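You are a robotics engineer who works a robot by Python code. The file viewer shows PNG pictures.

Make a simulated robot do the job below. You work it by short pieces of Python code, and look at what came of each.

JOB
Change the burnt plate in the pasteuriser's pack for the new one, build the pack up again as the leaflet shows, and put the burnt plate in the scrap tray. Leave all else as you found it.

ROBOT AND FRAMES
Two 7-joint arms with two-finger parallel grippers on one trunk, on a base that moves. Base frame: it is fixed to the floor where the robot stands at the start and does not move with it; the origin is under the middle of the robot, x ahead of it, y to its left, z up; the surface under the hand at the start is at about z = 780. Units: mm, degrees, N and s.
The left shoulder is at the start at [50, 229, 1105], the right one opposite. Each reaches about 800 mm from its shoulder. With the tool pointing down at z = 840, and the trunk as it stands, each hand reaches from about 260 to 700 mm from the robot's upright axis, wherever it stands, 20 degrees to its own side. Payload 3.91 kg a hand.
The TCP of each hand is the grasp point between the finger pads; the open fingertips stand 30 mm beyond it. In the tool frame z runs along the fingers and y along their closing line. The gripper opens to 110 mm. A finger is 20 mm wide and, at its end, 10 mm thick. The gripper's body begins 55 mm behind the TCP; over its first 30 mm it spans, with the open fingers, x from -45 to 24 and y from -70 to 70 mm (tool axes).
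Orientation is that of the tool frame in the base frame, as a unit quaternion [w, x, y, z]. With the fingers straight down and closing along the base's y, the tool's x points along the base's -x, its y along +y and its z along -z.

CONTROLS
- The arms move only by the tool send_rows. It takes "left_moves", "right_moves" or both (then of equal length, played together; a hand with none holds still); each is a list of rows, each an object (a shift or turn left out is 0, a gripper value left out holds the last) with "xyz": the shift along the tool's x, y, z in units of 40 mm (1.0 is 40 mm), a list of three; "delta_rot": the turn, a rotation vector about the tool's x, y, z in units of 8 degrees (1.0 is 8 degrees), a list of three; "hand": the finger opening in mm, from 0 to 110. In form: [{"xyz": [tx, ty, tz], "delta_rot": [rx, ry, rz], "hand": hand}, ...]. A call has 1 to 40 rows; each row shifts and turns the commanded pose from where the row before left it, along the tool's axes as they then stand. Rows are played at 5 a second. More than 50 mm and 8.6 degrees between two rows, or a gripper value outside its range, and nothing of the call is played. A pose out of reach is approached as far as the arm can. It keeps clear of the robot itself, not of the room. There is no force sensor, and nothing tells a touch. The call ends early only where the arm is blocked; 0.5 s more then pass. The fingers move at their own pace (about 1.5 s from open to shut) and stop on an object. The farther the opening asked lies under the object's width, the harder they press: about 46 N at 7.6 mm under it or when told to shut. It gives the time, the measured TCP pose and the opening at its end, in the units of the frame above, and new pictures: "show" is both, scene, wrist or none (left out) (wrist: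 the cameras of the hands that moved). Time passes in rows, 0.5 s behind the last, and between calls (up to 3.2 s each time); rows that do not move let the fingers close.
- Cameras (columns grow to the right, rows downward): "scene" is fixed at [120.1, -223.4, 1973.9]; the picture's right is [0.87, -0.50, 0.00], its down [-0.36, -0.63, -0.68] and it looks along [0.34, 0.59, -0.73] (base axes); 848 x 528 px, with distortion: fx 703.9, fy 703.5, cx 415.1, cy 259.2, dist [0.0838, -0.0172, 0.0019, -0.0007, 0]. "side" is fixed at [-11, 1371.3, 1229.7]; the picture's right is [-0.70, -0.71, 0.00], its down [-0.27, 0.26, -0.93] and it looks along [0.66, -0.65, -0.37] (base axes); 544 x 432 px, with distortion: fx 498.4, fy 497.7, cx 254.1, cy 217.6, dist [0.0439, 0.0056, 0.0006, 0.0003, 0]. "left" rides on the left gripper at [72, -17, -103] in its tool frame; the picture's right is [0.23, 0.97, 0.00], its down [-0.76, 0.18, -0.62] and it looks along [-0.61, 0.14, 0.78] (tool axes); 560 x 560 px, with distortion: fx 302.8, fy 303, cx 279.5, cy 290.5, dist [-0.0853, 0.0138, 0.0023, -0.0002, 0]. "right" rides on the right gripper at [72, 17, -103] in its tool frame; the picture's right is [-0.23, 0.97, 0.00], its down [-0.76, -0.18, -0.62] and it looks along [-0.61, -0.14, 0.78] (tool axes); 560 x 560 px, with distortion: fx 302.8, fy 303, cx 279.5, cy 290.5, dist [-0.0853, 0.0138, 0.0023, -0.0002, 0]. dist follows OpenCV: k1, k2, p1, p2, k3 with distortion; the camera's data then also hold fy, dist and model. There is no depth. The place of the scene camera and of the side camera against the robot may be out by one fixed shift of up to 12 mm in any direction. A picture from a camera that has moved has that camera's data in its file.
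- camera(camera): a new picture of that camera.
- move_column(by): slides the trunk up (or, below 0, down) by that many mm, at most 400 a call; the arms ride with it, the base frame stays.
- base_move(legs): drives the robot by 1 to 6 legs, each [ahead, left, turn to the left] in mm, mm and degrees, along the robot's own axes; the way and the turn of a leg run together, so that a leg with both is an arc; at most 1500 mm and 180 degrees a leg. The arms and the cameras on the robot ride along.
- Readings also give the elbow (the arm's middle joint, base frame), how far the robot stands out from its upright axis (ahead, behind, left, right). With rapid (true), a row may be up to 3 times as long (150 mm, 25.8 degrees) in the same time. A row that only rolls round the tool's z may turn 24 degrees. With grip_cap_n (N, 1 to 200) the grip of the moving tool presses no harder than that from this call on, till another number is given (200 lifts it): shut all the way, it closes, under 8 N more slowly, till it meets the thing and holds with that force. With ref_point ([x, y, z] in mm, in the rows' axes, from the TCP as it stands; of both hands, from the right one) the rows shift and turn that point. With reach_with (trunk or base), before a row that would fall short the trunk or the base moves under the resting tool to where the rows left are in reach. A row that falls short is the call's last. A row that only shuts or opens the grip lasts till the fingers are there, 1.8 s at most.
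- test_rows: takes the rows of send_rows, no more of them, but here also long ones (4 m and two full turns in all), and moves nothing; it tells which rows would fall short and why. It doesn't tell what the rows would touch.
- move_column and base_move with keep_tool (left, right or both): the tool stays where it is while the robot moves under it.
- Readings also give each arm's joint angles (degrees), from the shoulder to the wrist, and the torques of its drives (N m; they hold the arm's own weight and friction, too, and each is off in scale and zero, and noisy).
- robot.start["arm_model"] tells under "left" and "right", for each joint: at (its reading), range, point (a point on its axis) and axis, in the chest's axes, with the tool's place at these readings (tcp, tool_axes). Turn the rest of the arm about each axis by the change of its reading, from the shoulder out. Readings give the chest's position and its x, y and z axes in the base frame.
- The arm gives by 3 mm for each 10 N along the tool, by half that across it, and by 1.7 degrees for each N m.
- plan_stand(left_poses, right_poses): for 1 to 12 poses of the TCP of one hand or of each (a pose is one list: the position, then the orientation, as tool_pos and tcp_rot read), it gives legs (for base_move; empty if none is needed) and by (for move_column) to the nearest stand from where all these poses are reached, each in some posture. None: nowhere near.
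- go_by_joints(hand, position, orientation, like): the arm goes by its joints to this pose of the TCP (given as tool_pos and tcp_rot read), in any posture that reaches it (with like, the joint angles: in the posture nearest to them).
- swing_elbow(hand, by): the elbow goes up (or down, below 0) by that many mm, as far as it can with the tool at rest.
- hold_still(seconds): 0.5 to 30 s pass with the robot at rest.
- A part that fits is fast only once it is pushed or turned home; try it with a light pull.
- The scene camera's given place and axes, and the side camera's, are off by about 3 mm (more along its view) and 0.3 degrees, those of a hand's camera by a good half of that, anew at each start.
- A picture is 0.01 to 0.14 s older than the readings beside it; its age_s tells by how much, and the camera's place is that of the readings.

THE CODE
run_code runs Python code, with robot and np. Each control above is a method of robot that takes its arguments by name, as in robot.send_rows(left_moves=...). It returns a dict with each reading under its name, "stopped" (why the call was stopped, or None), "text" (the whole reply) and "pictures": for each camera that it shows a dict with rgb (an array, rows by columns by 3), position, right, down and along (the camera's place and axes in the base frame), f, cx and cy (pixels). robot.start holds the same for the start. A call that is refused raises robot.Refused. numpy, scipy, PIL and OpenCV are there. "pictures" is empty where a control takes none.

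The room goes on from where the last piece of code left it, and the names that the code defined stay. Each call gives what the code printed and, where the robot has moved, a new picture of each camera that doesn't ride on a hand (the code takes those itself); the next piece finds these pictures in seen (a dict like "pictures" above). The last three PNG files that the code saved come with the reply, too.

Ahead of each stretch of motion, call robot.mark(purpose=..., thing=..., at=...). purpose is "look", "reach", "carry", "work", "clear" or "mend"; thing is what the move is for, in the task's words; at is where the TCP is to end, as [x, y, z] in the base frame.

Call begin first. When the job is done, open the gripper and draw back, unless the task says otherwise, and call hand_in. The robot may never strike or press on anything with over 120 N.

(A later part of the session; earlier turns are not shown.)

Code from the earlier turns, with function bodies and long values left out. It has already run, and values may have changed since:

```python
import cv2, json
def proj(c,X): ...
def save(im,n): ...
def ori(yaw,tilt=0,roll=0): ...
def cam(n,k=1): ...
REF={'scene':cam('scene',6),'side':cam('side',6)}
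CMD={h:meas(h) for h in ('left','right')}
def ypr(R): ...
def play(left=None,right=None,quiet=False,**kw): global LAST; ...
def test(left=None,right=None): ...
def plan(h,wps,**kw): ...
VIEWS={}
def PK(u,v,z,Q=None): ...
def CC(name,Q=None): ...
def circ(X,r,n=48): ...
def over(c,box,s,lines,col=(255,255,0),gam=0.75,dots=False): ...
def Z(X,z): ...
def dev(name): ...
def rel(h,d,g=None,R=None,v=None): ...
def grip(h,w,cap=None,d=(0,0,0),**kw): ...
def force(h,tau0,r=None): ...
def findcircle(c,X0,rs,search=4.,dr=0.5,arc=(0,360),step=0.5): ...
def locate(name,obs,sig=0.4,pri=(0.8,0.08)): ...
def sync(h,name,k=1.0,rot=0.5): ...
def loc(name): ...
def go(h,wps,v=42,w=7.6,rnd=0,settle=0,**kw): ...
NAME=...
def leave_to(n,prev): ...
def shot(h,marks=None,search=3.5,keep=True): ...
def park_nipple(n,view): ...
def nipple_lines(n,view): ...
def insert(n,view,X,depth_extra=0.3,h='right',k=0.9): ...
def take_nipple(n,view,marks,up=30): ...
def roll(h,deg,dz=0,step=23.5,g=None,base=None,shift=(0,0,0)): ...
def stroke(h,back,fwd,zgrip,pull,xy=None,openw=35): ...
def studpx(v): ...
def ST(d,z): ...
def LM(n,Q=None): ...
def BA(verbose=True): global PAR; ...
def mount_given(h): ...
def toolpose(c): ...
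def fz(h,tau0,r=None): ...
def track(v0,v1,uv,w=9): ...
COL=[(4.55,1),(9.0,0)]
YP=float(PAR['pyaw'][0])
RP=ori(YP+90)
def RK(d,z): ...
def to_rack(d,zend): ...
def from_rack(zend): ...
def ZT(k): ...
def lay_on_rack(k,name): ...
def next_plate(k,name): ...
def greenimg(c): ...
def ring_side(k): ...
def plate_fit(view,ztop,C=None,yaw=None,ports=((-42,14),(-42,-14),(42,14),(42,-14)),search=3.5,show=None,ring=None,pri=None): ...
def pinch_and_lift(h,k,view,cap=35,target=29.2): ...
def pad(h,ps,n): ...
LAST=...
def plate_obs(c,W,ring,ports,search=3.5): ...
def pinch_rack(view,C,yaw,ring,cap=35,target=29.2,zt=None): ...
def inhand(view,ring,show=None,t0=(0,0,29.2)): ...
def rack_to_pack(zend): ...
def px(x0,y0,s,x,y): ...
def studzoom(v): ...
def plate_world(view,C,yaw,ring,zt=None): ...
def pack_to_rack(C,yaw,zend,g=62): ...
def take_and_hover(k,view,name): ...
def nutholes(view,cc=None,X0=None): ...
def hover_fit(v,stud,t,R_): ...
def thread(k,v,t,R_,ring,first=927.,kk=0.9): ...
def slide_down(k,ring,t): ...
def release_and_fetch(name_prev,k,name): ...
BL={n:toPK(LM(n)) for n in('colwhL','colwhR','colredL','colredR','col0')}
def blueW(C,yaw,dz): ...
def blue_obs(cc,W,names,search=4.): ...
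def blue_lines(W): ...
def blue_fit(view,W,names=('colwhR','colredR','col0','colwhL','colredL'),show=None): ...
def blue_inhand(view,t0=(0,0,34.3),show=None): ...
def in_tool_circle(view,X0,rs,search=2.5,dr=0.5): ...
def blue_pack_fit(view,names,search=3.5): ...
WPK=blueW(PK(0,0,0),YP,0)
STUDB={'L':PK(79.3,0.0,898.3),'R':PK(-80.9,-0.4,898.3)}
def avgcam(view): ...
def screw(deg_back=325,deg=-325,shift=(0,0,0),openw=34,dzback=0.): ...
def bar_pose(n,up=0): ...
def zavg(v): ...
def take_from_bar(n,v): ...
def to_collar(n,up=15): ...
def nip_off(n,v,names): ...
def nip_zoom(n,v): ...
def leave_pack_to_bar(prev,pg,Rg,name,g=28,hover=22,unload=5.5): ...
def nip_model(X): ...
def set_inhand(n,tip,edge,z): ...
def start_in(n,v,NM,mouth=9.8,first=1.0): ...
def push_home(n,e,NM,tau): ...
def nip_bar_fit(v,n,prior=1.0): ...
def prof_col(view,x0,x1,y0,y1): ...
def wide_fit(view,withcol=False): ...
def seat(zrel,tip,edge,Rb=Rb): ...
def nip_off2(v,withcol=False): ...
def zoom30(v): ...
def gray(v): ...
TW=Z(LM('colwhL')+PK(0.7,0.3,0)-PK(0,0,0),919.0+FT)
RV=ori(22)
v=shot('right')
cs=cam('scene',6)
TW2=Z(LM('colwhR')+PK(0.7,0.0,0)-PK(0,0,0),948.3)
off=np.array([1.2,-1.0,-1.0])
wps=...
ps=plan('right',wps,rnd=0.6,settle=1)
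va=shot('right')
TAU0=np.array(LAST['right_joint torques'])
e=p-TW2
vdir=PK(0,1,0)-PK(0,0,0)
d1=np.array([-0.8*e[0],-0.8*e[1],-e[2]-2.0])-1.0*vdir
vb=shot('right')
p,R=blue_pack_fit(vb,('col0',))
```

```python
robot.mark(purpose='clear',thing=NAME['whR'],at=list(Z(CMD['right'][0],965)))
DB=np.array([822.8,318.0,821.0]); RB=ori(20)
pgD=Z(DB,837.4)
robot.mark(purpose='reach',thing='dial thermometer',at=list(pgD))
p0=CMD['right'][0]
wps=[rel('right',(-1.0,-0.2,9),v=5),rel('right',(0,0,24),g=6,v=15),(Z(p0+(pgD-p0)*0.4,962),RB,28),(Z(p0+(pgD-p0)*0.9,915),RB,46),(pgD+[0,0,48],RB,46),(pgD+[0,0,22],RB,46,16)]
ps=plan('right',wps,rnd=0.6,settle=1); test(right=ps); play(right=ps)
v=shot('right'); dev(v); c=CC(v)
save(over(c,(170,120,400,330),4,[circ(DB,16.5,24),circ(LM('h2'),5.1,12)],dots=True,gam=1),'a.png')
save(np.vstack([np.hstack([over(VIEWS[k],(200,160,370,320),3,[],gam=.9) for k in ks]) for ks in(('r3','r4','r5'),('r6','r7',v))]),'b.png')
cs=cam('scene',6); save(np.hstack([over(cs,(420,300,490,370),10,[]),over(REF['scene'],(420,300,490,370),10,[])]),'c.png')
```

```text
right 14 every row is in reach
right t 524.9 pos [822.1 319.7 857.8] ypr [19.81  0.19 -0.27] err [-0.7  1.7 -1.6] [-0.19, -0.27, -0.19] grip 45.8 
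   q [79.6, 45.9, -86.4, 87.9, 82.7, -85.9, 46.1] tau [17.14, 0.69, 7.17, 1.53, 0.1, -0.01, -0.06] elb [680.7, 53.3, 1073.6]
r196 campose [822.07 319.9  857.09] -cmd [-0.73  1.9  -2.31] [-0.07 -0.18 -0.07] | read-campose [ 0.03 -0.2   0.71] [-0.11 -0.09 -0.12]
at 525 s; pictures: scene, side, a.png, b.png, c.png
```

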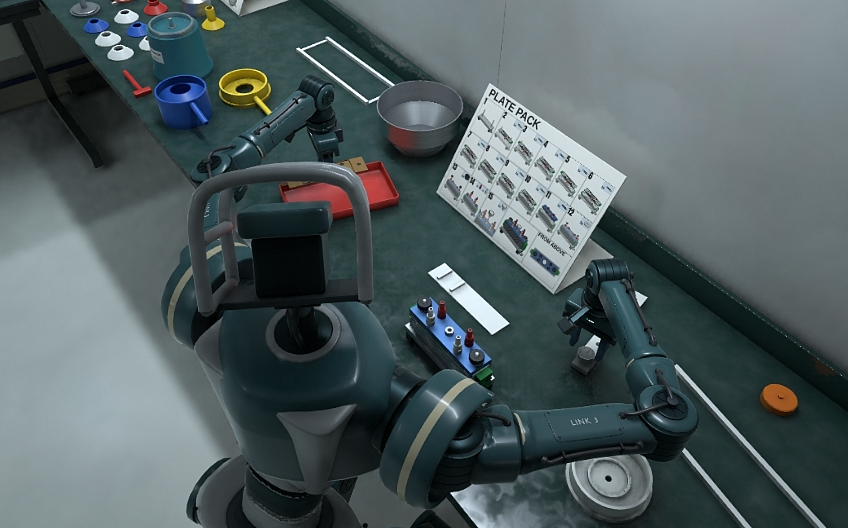

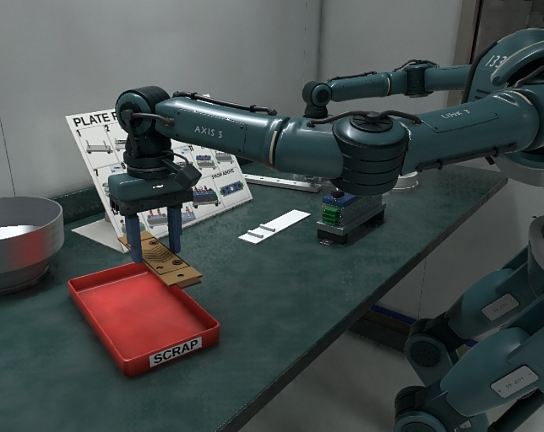

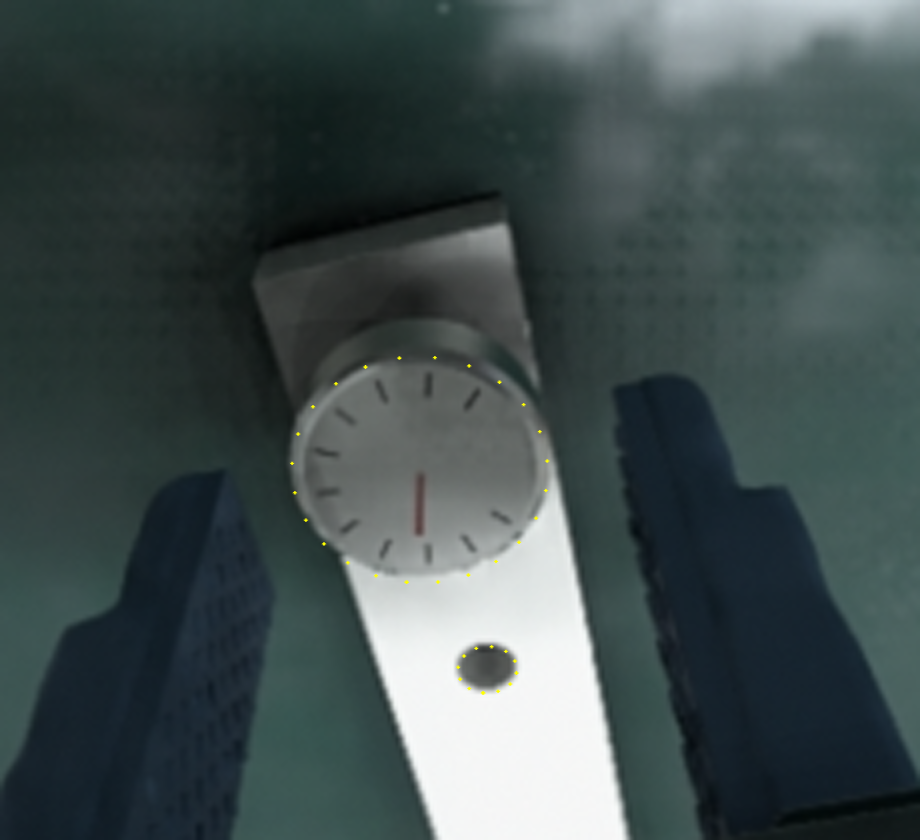

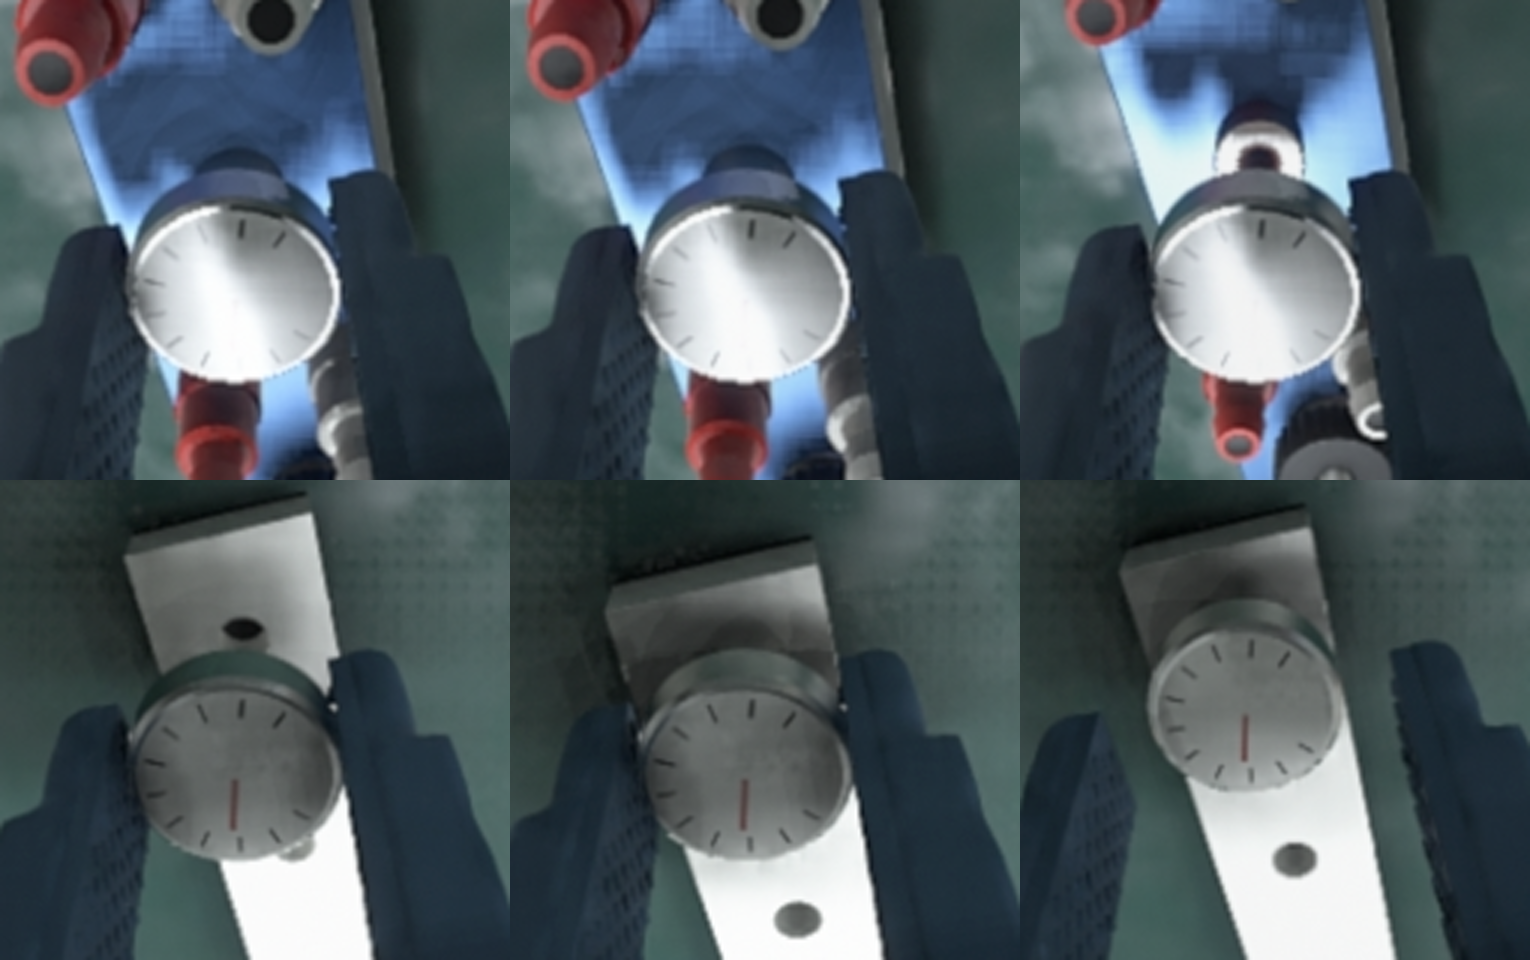

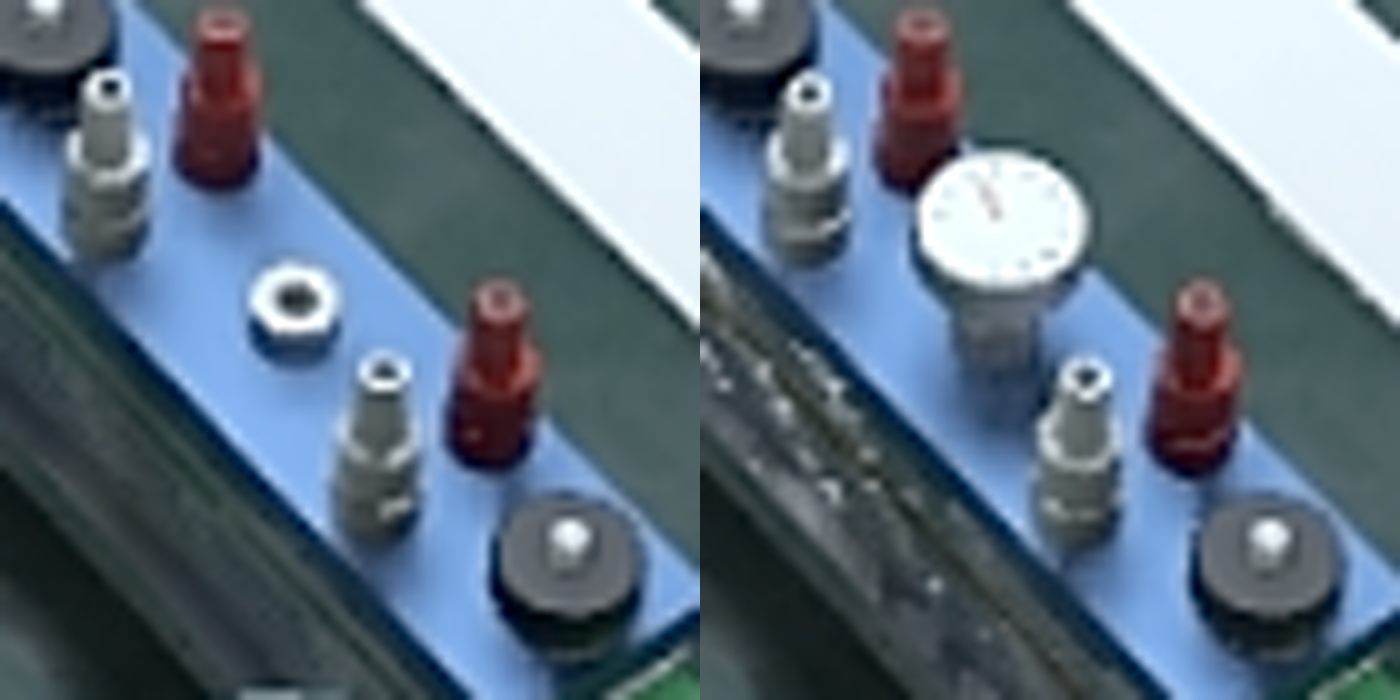

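```python
dev('r196')
for n in ['r2','r3','r4','r5','r6','r7']:
    if n in VIEWS:
        dev(n)
c=CC('r196')
im=over(c,(140,120,420,400),3,[circ(DB,16.5),circ(DB-[0,0,10],16.5)])
save(im,'a.png')
ims=[cv2.resize(VIEWS[n]['rgb'][120:400,140:420],None,fx=2,fy=2,interpolation=cv2.INTER_CUBIC) for n in ['r3','r4','r5','r6','r7','r196']]
save(np.vstack([np.hstack(ims[:3]),np.hstack(ims[3:])]),'b.png')
print(LM('col0'),WPK)
```

```text
r196 campose [822.07 319.9  857.09] -cmd [-0.73  1.9  -2.31] [-0.07 -0.18 -0.07] | read-campose [ 0.03 -0.2   0.71] [-0.11 -0.09 -0.12]
r2 campose [589.98 459.22 928.37] -cmd [1.99 0.48 1.37] [-0.01 -0.08  0.09] | read-campose [-0.08  0.48  0.53] [0.1  0.01 0.19]
r3 campose [588.04 459.36 927.43] -cmd [0.65 0.31 1.43] [ 0.04 -0.09 -0.26] | read-campose [-0.34 -1.46 -0.53] [-0.03 -0.07  0.14]
r4 campose [588.45 459.17 929.33] -cmd [ 1.06  0.12 -2.67] [-0.13 -0.19 -0.2 ] | read-campose [-0.15  0.03  0.77] [0.14 0.03 0.08]
r5 campose [588.62 460.26 947.72] -cmd [ 1.23  1.21 -0.28] [ 0.03 -0.04 -0.24] | read-campose [ 0.68 -0.46  0.28] [ 0.14 -0.12  0.11]
r6 campose [824.13 315.16 864.02] -cmd [ 1.67 -2.89  2.02] [-0.11  0.18 -0.14] | read-campose [-0.93  0.04 -2.22] [-0.02 -0.09 -0.05]
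r7 campose [823.57 318.28 836.99] -cmd [-0.29 -1.06  2.49] [-0.15  0.05 -0.07] | read-campose [ 0.83 -0.48 -1.49] [ 0.02  0.05 -0.01]
[588.4  458.96 885.27] <function blueW.<locals>.<lambda> at 0x7fb41fc8e160>
at 525 s; pictures: a.png, b.png
```

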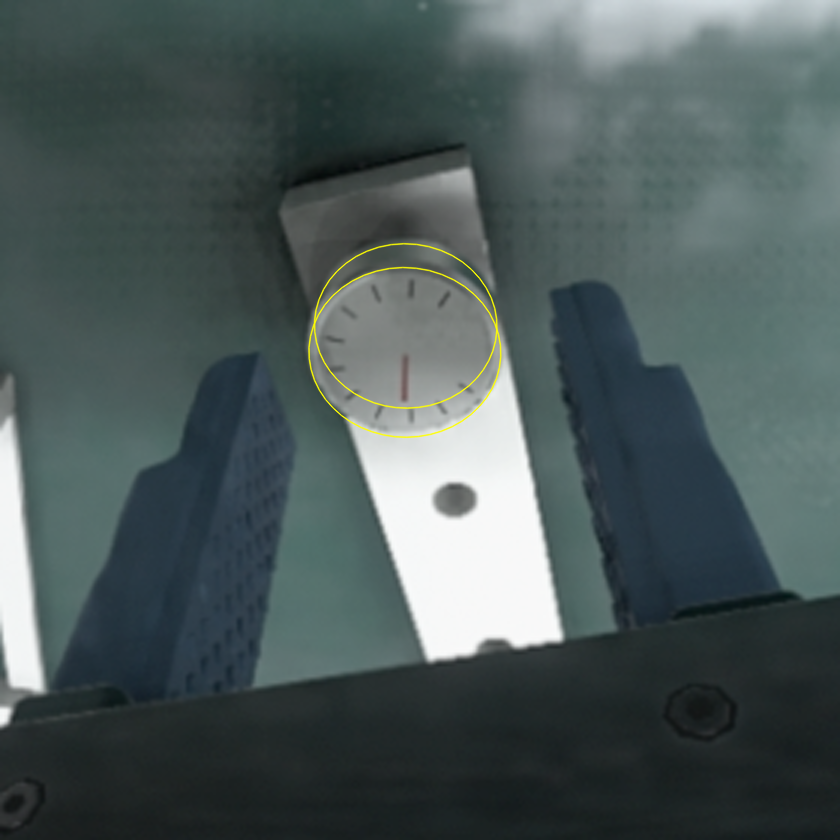

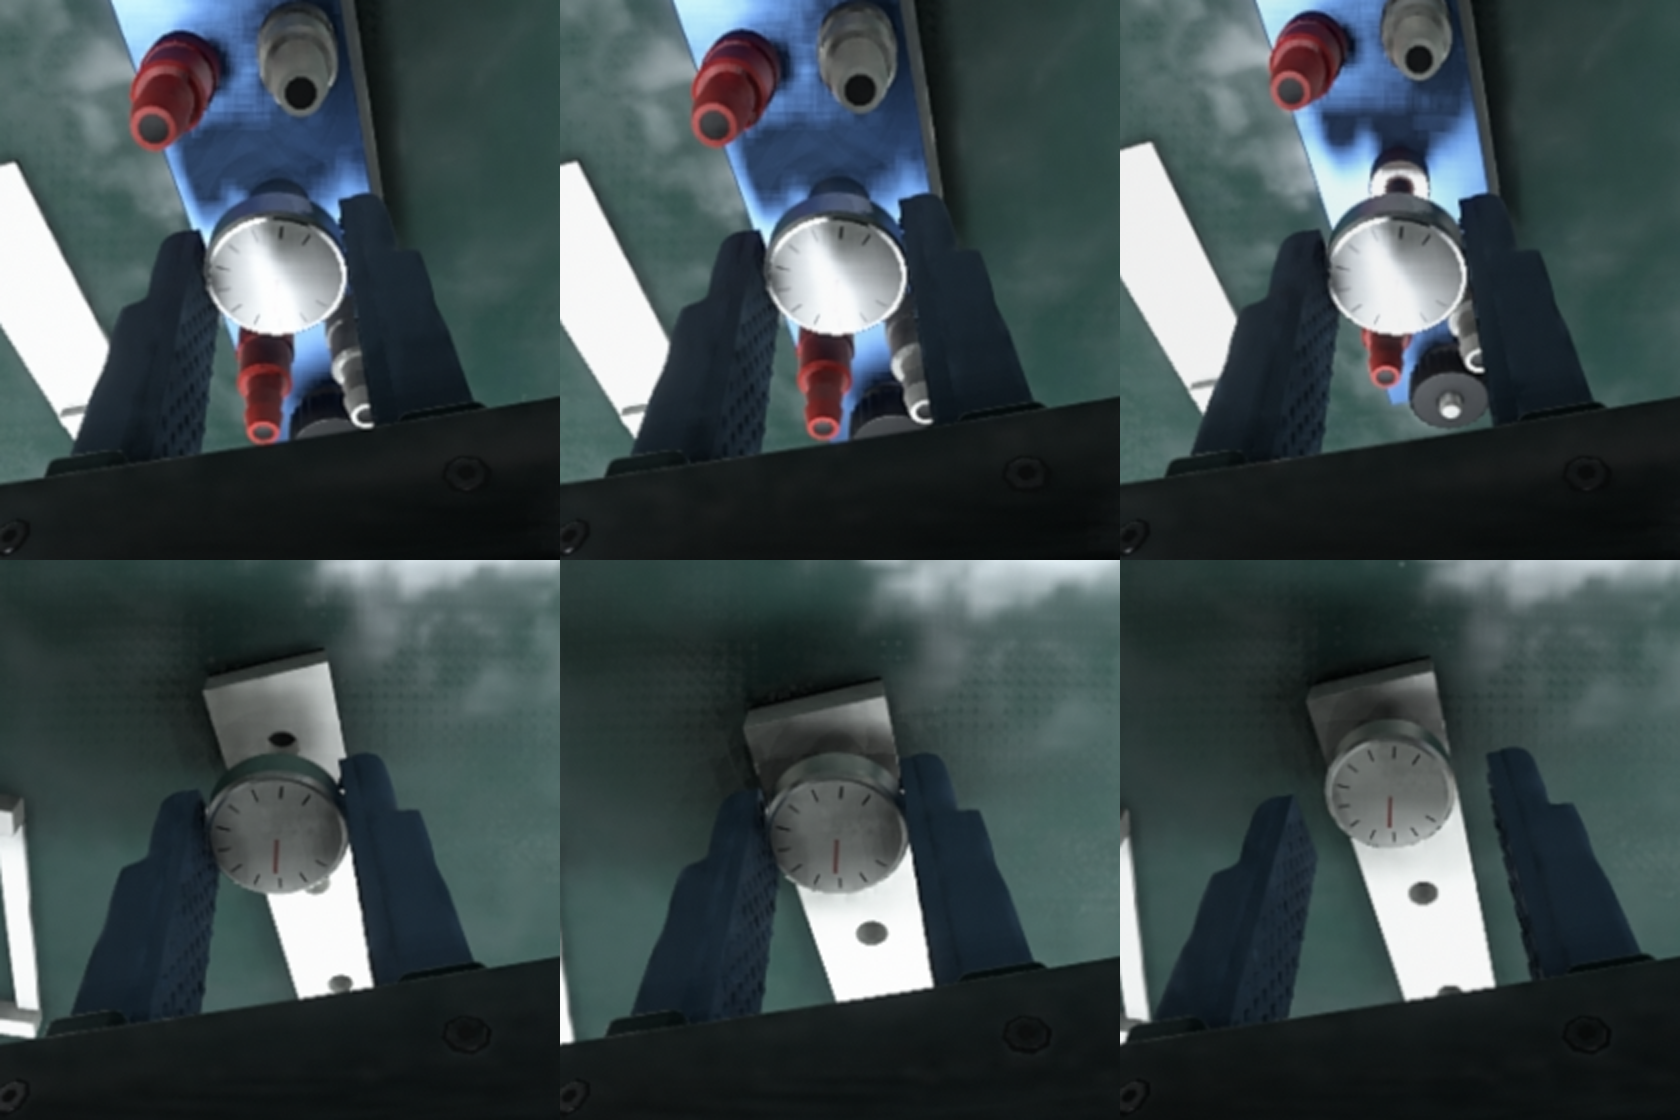

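```python
X,s=findcircle(CC('r196'),DB,[(16.3,0)],search=2.5); print(X,s)
p,R=toolpose(VIEWS['r196'])
VIEWS['r196']['fit']=(p,R)
sync('right','r196',0.7)
robot.mark(purpose='reach',thing='dial thermometer',at=[float(a) for a in pgD])
go('right',[(Z(pgD,850),RB,44),(pgD,RB,42,25)],v=30,settle=1)
v=shot('right'); dev(v)
X,s=in_tool_circle(v,[0,0,16.4],[(16.3,0)]); print('dial in tool',X,s)
for n in ['r3','r5','r6','r7']:
    print(n,in_tool_circle(n,[0,0,16.4],[(16.3,0)]))
c=CC(v)
save(over(c,(140,120,420,400),3,[circ(DB,16.5)]),'a.png')
```

```text
[822.4 318.1 821. ] 1.59857177734375
right t 525.6 pos [821.4 317.6 838.9] ypr [19.81  0.19 -0.27] err [-1.4 -0.4  1.5] [-0.19, -0.27, -0.19] grip 41.9 
   q [77.6, 46.0, -86.1, 87.4, 81.4, -84.7, 45.7] tau [16.92, 0.64, 7.6, 1.78, 0.18, 0.05, -0.12] elb [679.5, 56.6, 1060.5]
r197 campose [820.88 316.02 839.79] -cmd [-1.92 -1.98  2.39] [-0.12 -0.18 -0.07] | read-campose [ 0.52  1.58 -0.89] [-0.06 -0.08 -0.12]
dial in tool [ 0.8  1.6 16.4] 1.858564019203186
r3 (array([-0.4, -0.2, 16.4]), 2.6387250423431396)
r5 (array([-0.4, -0.2, 16.4]), 2.6838979721069336)
r6 (array([-0.5, -0.2, 16.4]), 1.5935105085372925)
r7 (array([-0.4, -0.2, 16.4]), 1.6276196241378784)
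at 526 s; pictures: scene, side, a.png
```

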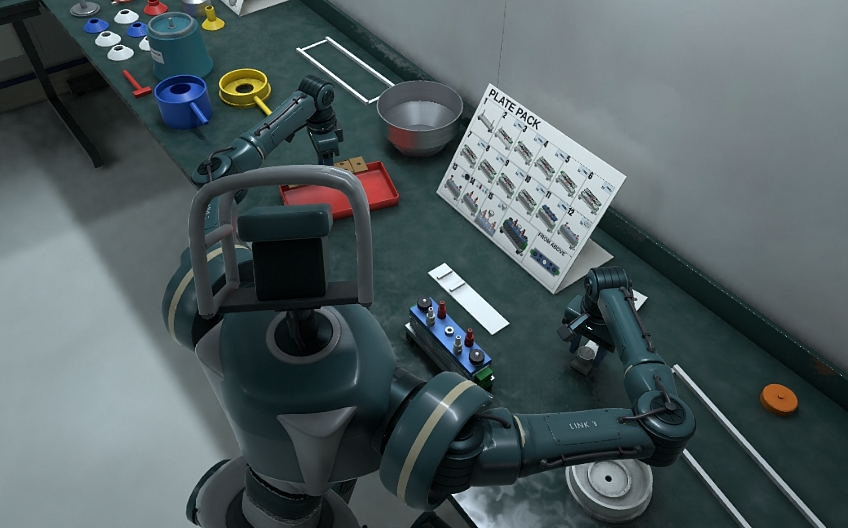

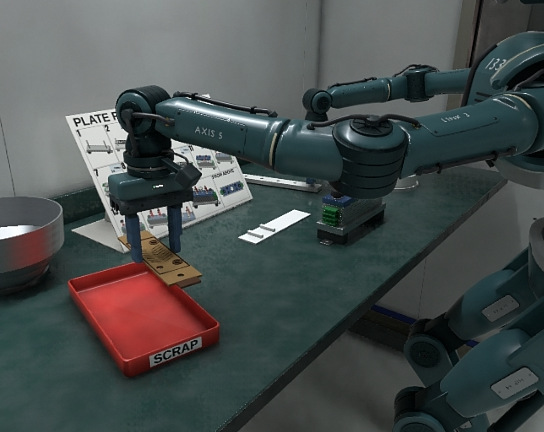

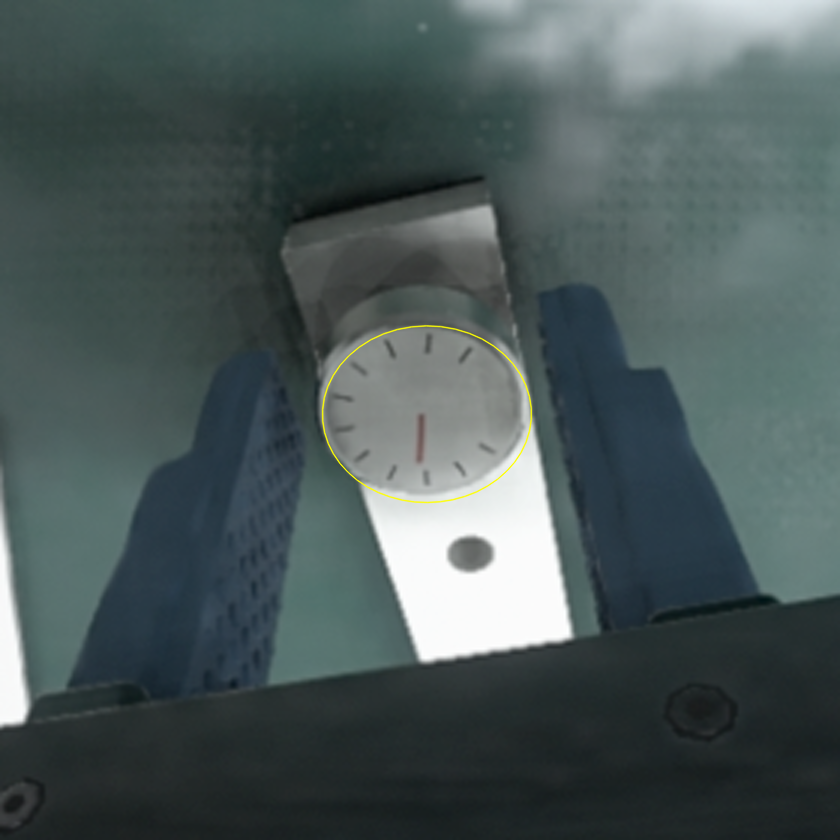

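```python
d=RB@np.array([-0.3,1.3,0])+[0,0,-2.0]
grip('right',0,cap=60,d=d)
v=shot('right'); dev(v)
print(in_tool_circle(v,[0,0,16.4],[(16.3,0)]))
tauD=np.array(LAST['right_joint torques'])
c=CC(v)
im=np.hstack([cv2.resize(VIEWS[n]['rgb'][160:340,190:370],None,fx=4,fy=4,interpolation=cv2.INTER_CUBIC) for n in ['r7',v]])
save(im,'a.png')
```

```text
right t 526.4 pos [821.2 318.8 837.3] ypr [19.81  0.19 -0.27] err [-1.44 -0.52  1.9 ] [-0.19, -0.27, -0.19] grip 32.2 
   q [77.4, 45.6, -86.1, 87.2, 81.3, -84.5, 45.7] tau [17.08, 0.91, 7.2, 0.98, 0.19, 0.02, -0.14] elb [678.3, 55.4, 1059.1]
r198 campose [820.4  318.11 835.81] -cmd [-2.24 -1.22  0.41] [-0.22 -0.14 -0.1 ] | read-campose [0.8  0.69 1.49] [ 0.04 -0.13 -0.09]
(array([-0.4, -0. , 16.4]), 1.6356149911880493)
at 526 s; pictures: scene, side, a.png
```

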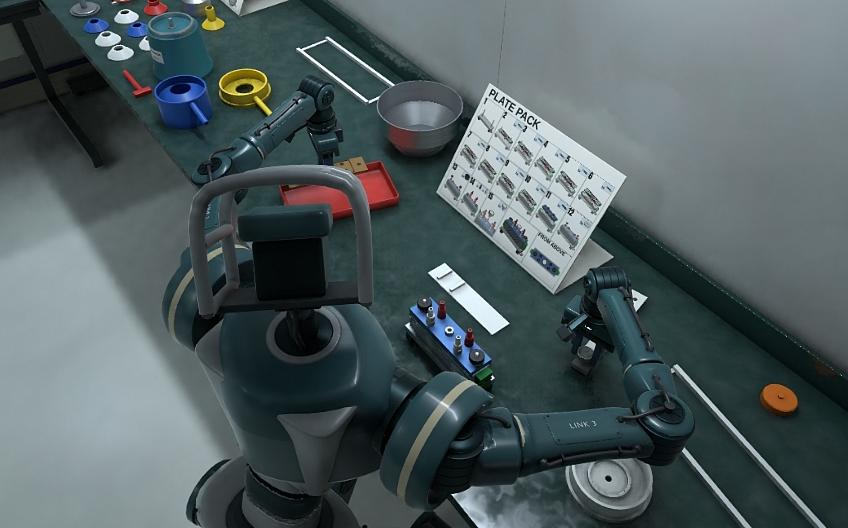

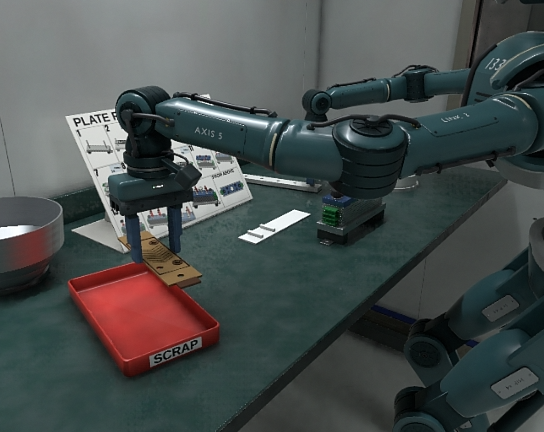

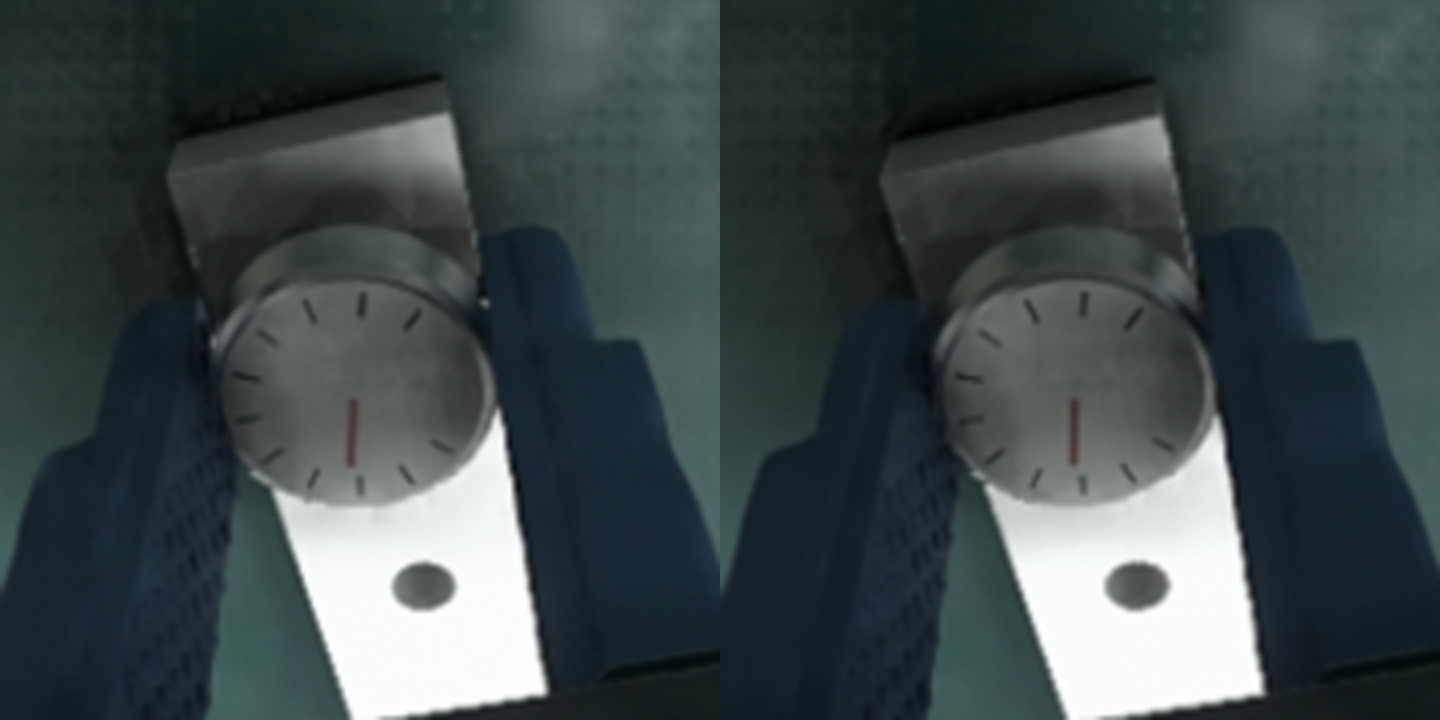

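```python
C0=LM('col0'); print(C0, STUDB)
tgt=np.array([C0[0],C0[1],0.])
p0=CMD['right'][0].copy()
wps=[(p0+[0,0,22],RB,None,18),(p0+[-8,4,62],RB),(np.array([680,415,975.]),ori(72)),(Z(tgt,982),RP),(Z(tgt,950),RP,None,16)]
ps=plan('right',wps,v=42,w=7.6,rnd=25,settle=2)
print(len(ps))
for a in ps: print(a[0].round(1),ypr(a[1]))
print(test(right=ps))
```

```text
[588.4  458.96 885.27] {'L': array([578.81, 537.68, 898.3 ]), 'R': array([597.62, 378.73, 898.3 ])}
18
[822.6 319.3 844.3] [20. -0.  0.]
[816.6 322.8 870.9] [20. -0.  0.]
[801.1 333.  888.4] [22.06 -0.    0.  ]
[783.3 345.  902.5] [29.57 -0.    0.  ]
[765.  357.4 915.5] [37.07 -0.    0.  ]
[743.9 370.4 924.8] [44.58 -0.    0.  ]
[722.5 382.6 931.4] [52.08 -0.    0.  ]
[706.5 391.8 937.1] [59.59 -0.    0.  ]
[689.3 402.6 950.1] [67.1 -0.   0. ]
[669.  415.5 958.9] [74.6 -0.   0. ]
[647.8 428.3 966.7] [82.11 -0.    0.  ]
[626.4 440.4 971.7] [89.61 -0.    0.  ]
[603.4 451.8 971.9] [96.93 -0.    0.  ]
[588.4 459.  965.8] [96.93 -0.    0.  ]
[588.4 459.  954.7] [96.93 -0.    0.  ]
[588.4 459.  950. ] [96.93 -0.    0.  ]
[588.4 459.  950. ] [96.93 -0.    0.  ]
[588.4 459.  950. ] [96.93 -0.    0.  ]
right 18 every row is in reach
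None
at 526 s; pictures: scene, side
```

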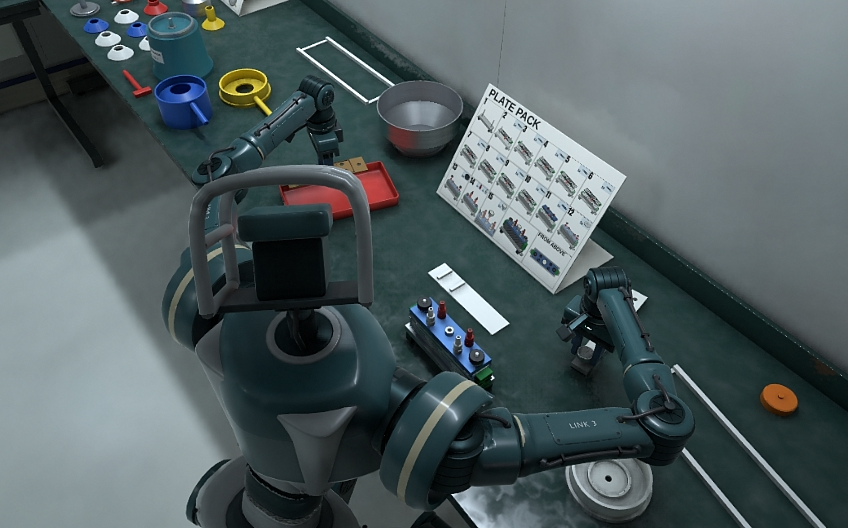

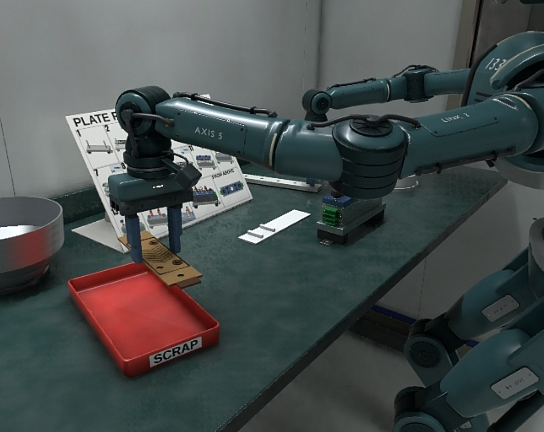

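```python
robot.mark(purpose='carry',thing='dial thermometer',at=[float(C0[0]),float(C0[1]),927.5])
ps0=[(p0+[0,0,7],RB,0.),(p0+[0,0,20],RB,0.)]
save_cmd=CMD['right']; CMD['right']=(p0+[0,0,20],RB)
wps=[(p0+[-6,3,60],RB),(np.array([690,412,985.]),ori(70)),(Z(tgt,992),RP),(Z(tgt,950),RP,None,16)]
ps=ps0+plan('right',wps,v=42,w=7.6,rnd=25,settle=2)
CMD['right']=save_cmd
for a in ps: print(a[0].round(1),ypr(a[1]))
play(right=ps)
v=shot('right'); dev(v)
print(in_tool_circle(v,[0,0,16.4],[(16.3,0)]))
im=np.hstack([cv2.resize(VIEWS[n]['rgb'][100:350,180:380],None,fx=4,fy=4,interpolation=cv2.INTER_CUBIC) for n in ['r5',v]])
save(im,'a.png')
```

```text
[822.6 319.3 842.4] [20. -0.  0.]
[822.6 319.3 855.4] [20. -0.  0.]
[819.7 320.8 875. ] [20. -0.  0.]
[805.3 330.6 895.9] [23.44 -0.    0.  ]
[787.8 343.  910.3] [30.63 -0.    0.  ]
[769.9 355.6 923.9] [37.82 -0.    0.  ]
[750.9 368.3 936. ] [45.01 -0.    0.  ]
[728.8 381.  944.1] [52.19 -0.    0.  ]
[709.1 391.9 947.9] [59.38 -0.    0.  ]
[694.  400.5 951.1] [66.57 -0.    0.  ]
[675.3 412.4 962.5] [73.76 -0.    0.  ]
[655.9 424.4 971. ] [80.94 -0.    0.  ]
[635.7 436.1 977.3] [88.13 -0.    0.  ]
[614.4 447.  979.1] [95.32 -0.    0.  ]
[594.9 455.9 976.2] [96.93 -0.    0.  ]
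[588.4 459.  965.1] [96.93 -0.    0.  ]
[588.4 459.  954.5] [96.93 -0.    0.  ]
[588.4 459.  950. ] [96.93 -0.    0.  ]
[588.4 459.  950. ] [96.93 -0.    0.  ]
[588.4 459.  950. ] [96.93 -0.    0.  ]
right t 530.4 pos [587.6 460.7 950.1] ypr [96.65  0.16 -0.01] err [-0.8   1.74  0.1 ] [0.16, 0.01, -0.28] grip 32.2 
   q [87.5, 22.3, -82.3, 114.0, 90.6, -97.0, 18.9] tau [15.93, 0.2, 7.4, 0.65, 0.17, -0.11, -0.08] elb [698.2, 179.0, 1103.3]
r199 campose [587.93 460.13 949.85] -cmd [-0.47  1.18 -0.15] [ 0.13 -0.04 -0.24] | read-campose [-0.33  0.57  0.25] [ 0.03  0.05 -0.05]
(array([-0.3, -0. , 16.4]), 2.7433395385742188)
at 530 s; pictures: scene, side, a.png
```

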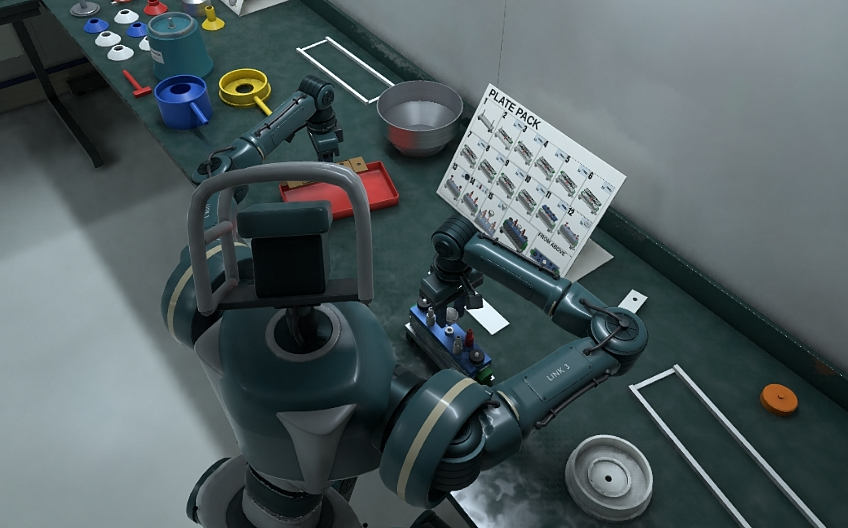

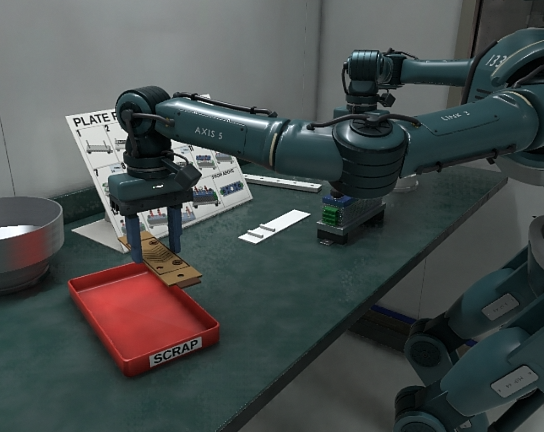

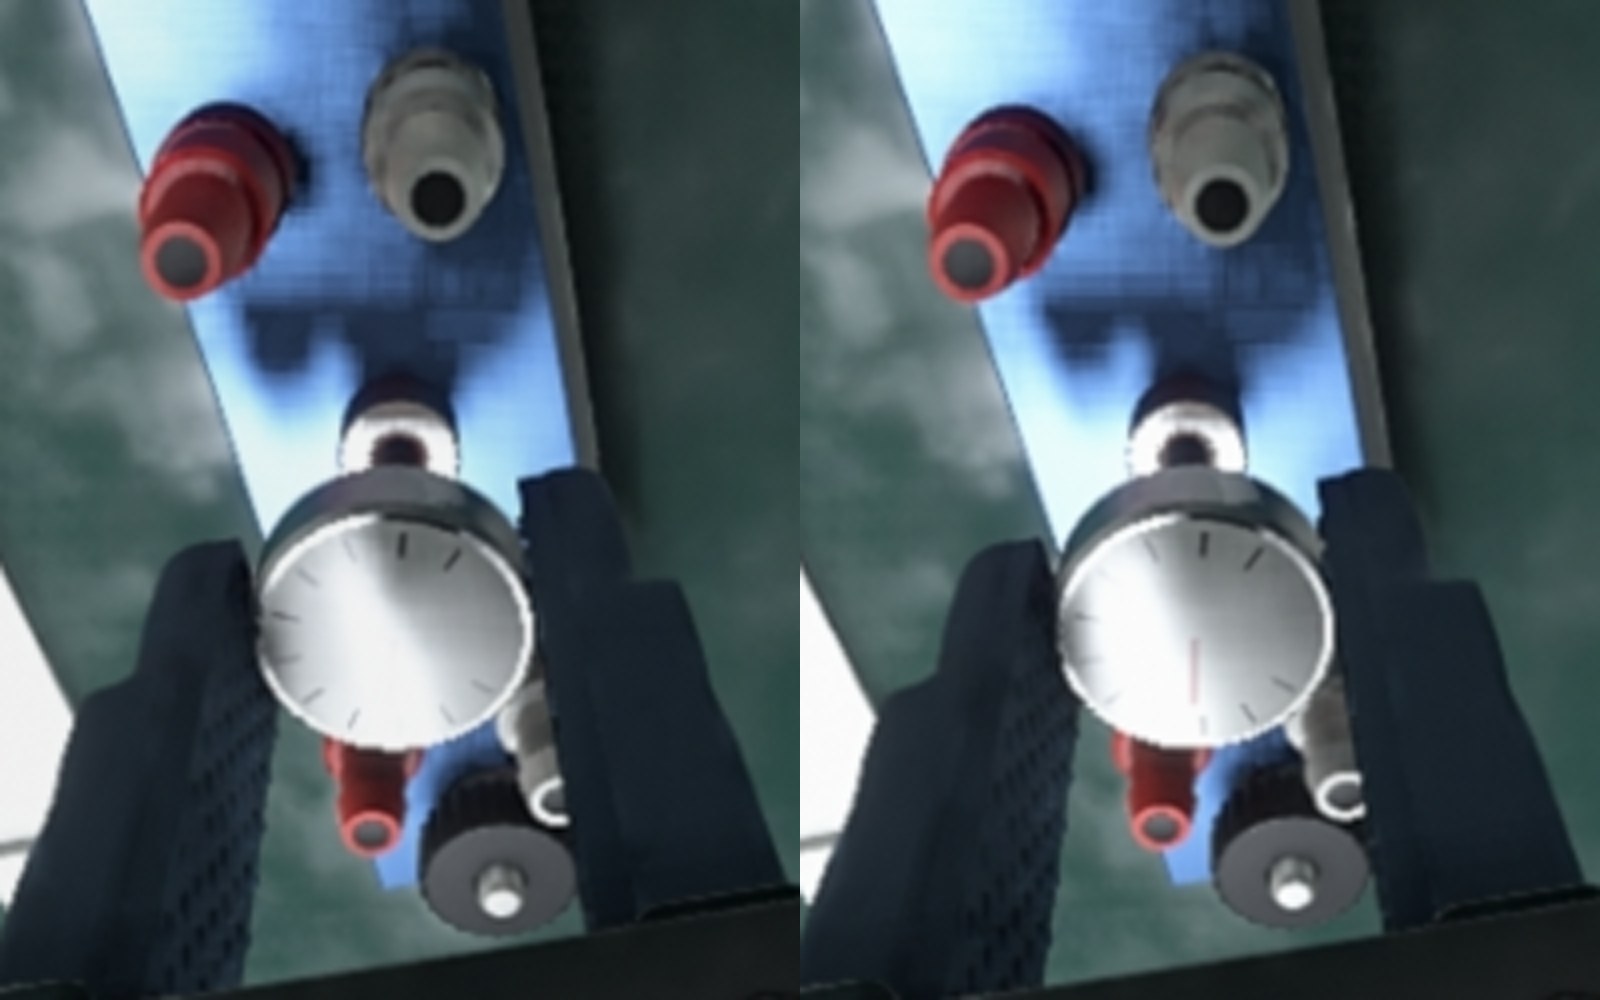

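```python
COL0=C0.copy(); C0=[(9,0),(3.6,0)]
print(BL, COL)
NT={n:Z(WPK(BL[n]),918.4) for n in BL if n!='col0' and n.startswith('c')}
print(NT); print(WPK(BL['col0']))
c=CC('r199')
save(over(c,(180,100,380,350),4,[circ(X,4.5) for X in NT.values()]+[circ(WPK(BL['col0']),9),circ(WPK(BL['col0']),3.5)]),'a.png')
```

```text
{'colwhL': array([ 42.03, -14.03, 885.41]), 'colwhR': array([-42.03, -14.03, 885.41]), 'colredL': array([ 42.03,  14.03, 885.41]), 'colredR': array([-42.03,  14.03, 885.41]), 'col0': array([  0.  ,   0.  , 885.27])} [(4.55, 1), (9.0, 0)]
{'colwhL': array([569.4 , 498.99, 918.4 ]), 'colwhR': array([579.54, 415.54, 918.4 ]), 'colredL': array([597.26, 502.37, 918.4 ]), 'colredR': array([607.4 , 418.93, 918.4 ])}
[588.4  458.96 885.27]
at 530 s; pictures: a.png
```

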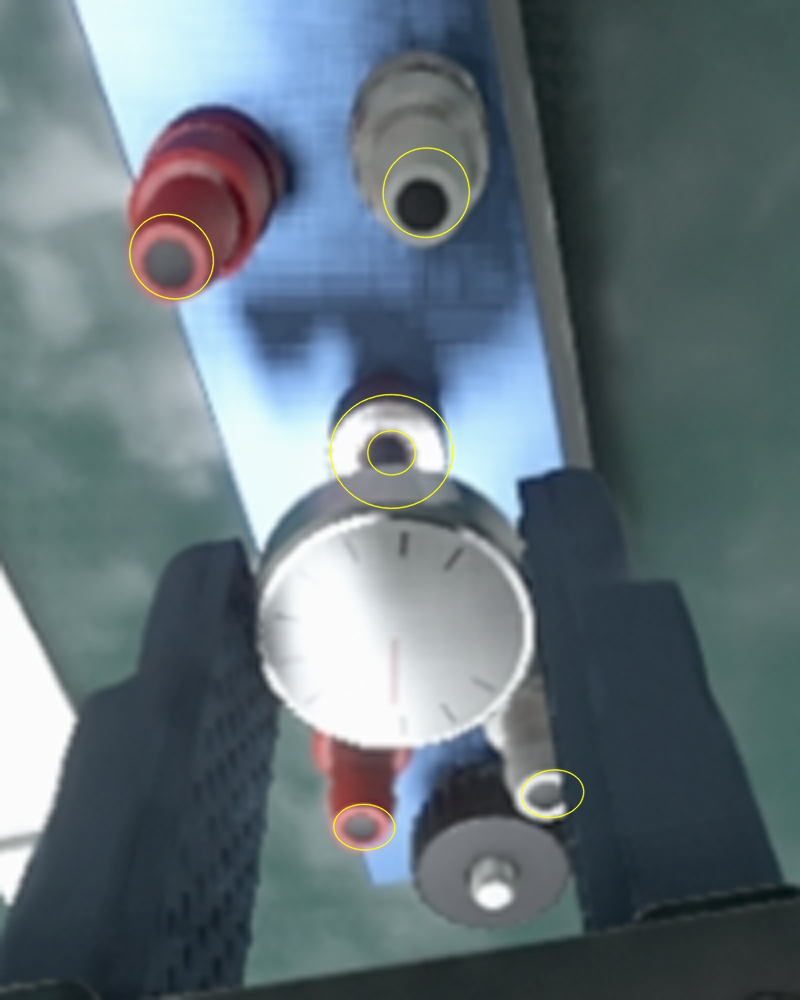

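```python
def tipobs(view,names,col=False,search=2.5):
    cc=CC(view); obs=[]
    for n in names:
        X,s=findcircle(cc,NT[n],[(2.85,1),(4.45,0)],search,dr=0.35); obs.append((NT[n],proj(cc,X)[0])); print('  ',n,(X-NT[n])[:2].round(1),round(s,2),end='')
    if col:
        X0=WPK(BL['col0']); X,s=findcircle(cc,X0,[(8.5,-1),(4.0,1)],search,arc=(YP+180-10,YP+360+10)); obs.append((X0,proj(cc,X)[0])); print('  col0',(X-X0)[:2].round(1),round(s,2),end='')
    print(); return obs
OB={}
for n,col in [('r3',False),('r4',False),('r5',True),('r199',True)]:
    OB[n]=tipobs(n,['colredR','colwhR','colredL'],col)
    locate(n,OB[n],sig=0.3,pri=(1.0,0.08))
ims=[]
for n in ['r3','r5','r199']:
    ims.append(over(VIEWS[n]['cc'],(190,110,350,350),4,[circ(X,4.45) for X in NT.values()]+[circ(WPK(BL['col0']),8.5),circ(WPK(BL['col0']),4)]))
save(np.hstack(ims),'a.png')
```

```text
colredR [-0.8  0.5] 3.6   colwhR [-0.8  0.5] 4.03   colredL [-0.6  0.6] 3.22
r3 tool [588.79 458.88 927.34] [96.71  0.02 -0.09] shift [0.92 0.25 0.17] -cmd [ 1.4  -0.16  1.34] res px [-0.1, 0.0, -0.0, 0.0, 0.2, -0.0]
   colredR [-0.1  0.3] 3.61   colwhR [-0.3  0.3] 3.95   colredL [-0.1  0.6] 3.13
r4 tool [588.67 458.99 928.91] [96.75 -0.15 -0.17] shift [ 0.3  -0.19 -0.81] -cmd [ 1.29 -0.05 -3.09] res px [0.1, -0.0, -0.2, -0.0, 0.1, 0.0]
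   colredR [0. 0.] 3.52   colwhR [0. 0.] 4.03   colredL [ 0.1 -0.1] 3.1  col0 [ 0.1 -0.2] 4.93
r5 tool [589.08 459.81 948.58] [96.72  0.05 -0.04] shift [ 0.12 -0.22  0.72] -cmd [1.69 0.76 0.58] res px [-0.0, -0.1, -0.1, -0.1, 0.1, -0.0, 0.1, 0.3]
   colredR [0.5 0.7] 3.53   colwhR [0.6 1.2] 4.14   colredL [0.4 0.2] 3.09  col0 [0.7 0.6] 4.92
r199 tool [587.28 459.03 950.76] [96.71  0.15 -0.06] shift [-0.48 -1.39  0.78] -cmd [-1.12  0.07  0.76] res px [0.2, 0.4, -0.2, -0.8, -0.2, 0.1, 0.2, 0.1]
at 530 s; pictures: a.png
```

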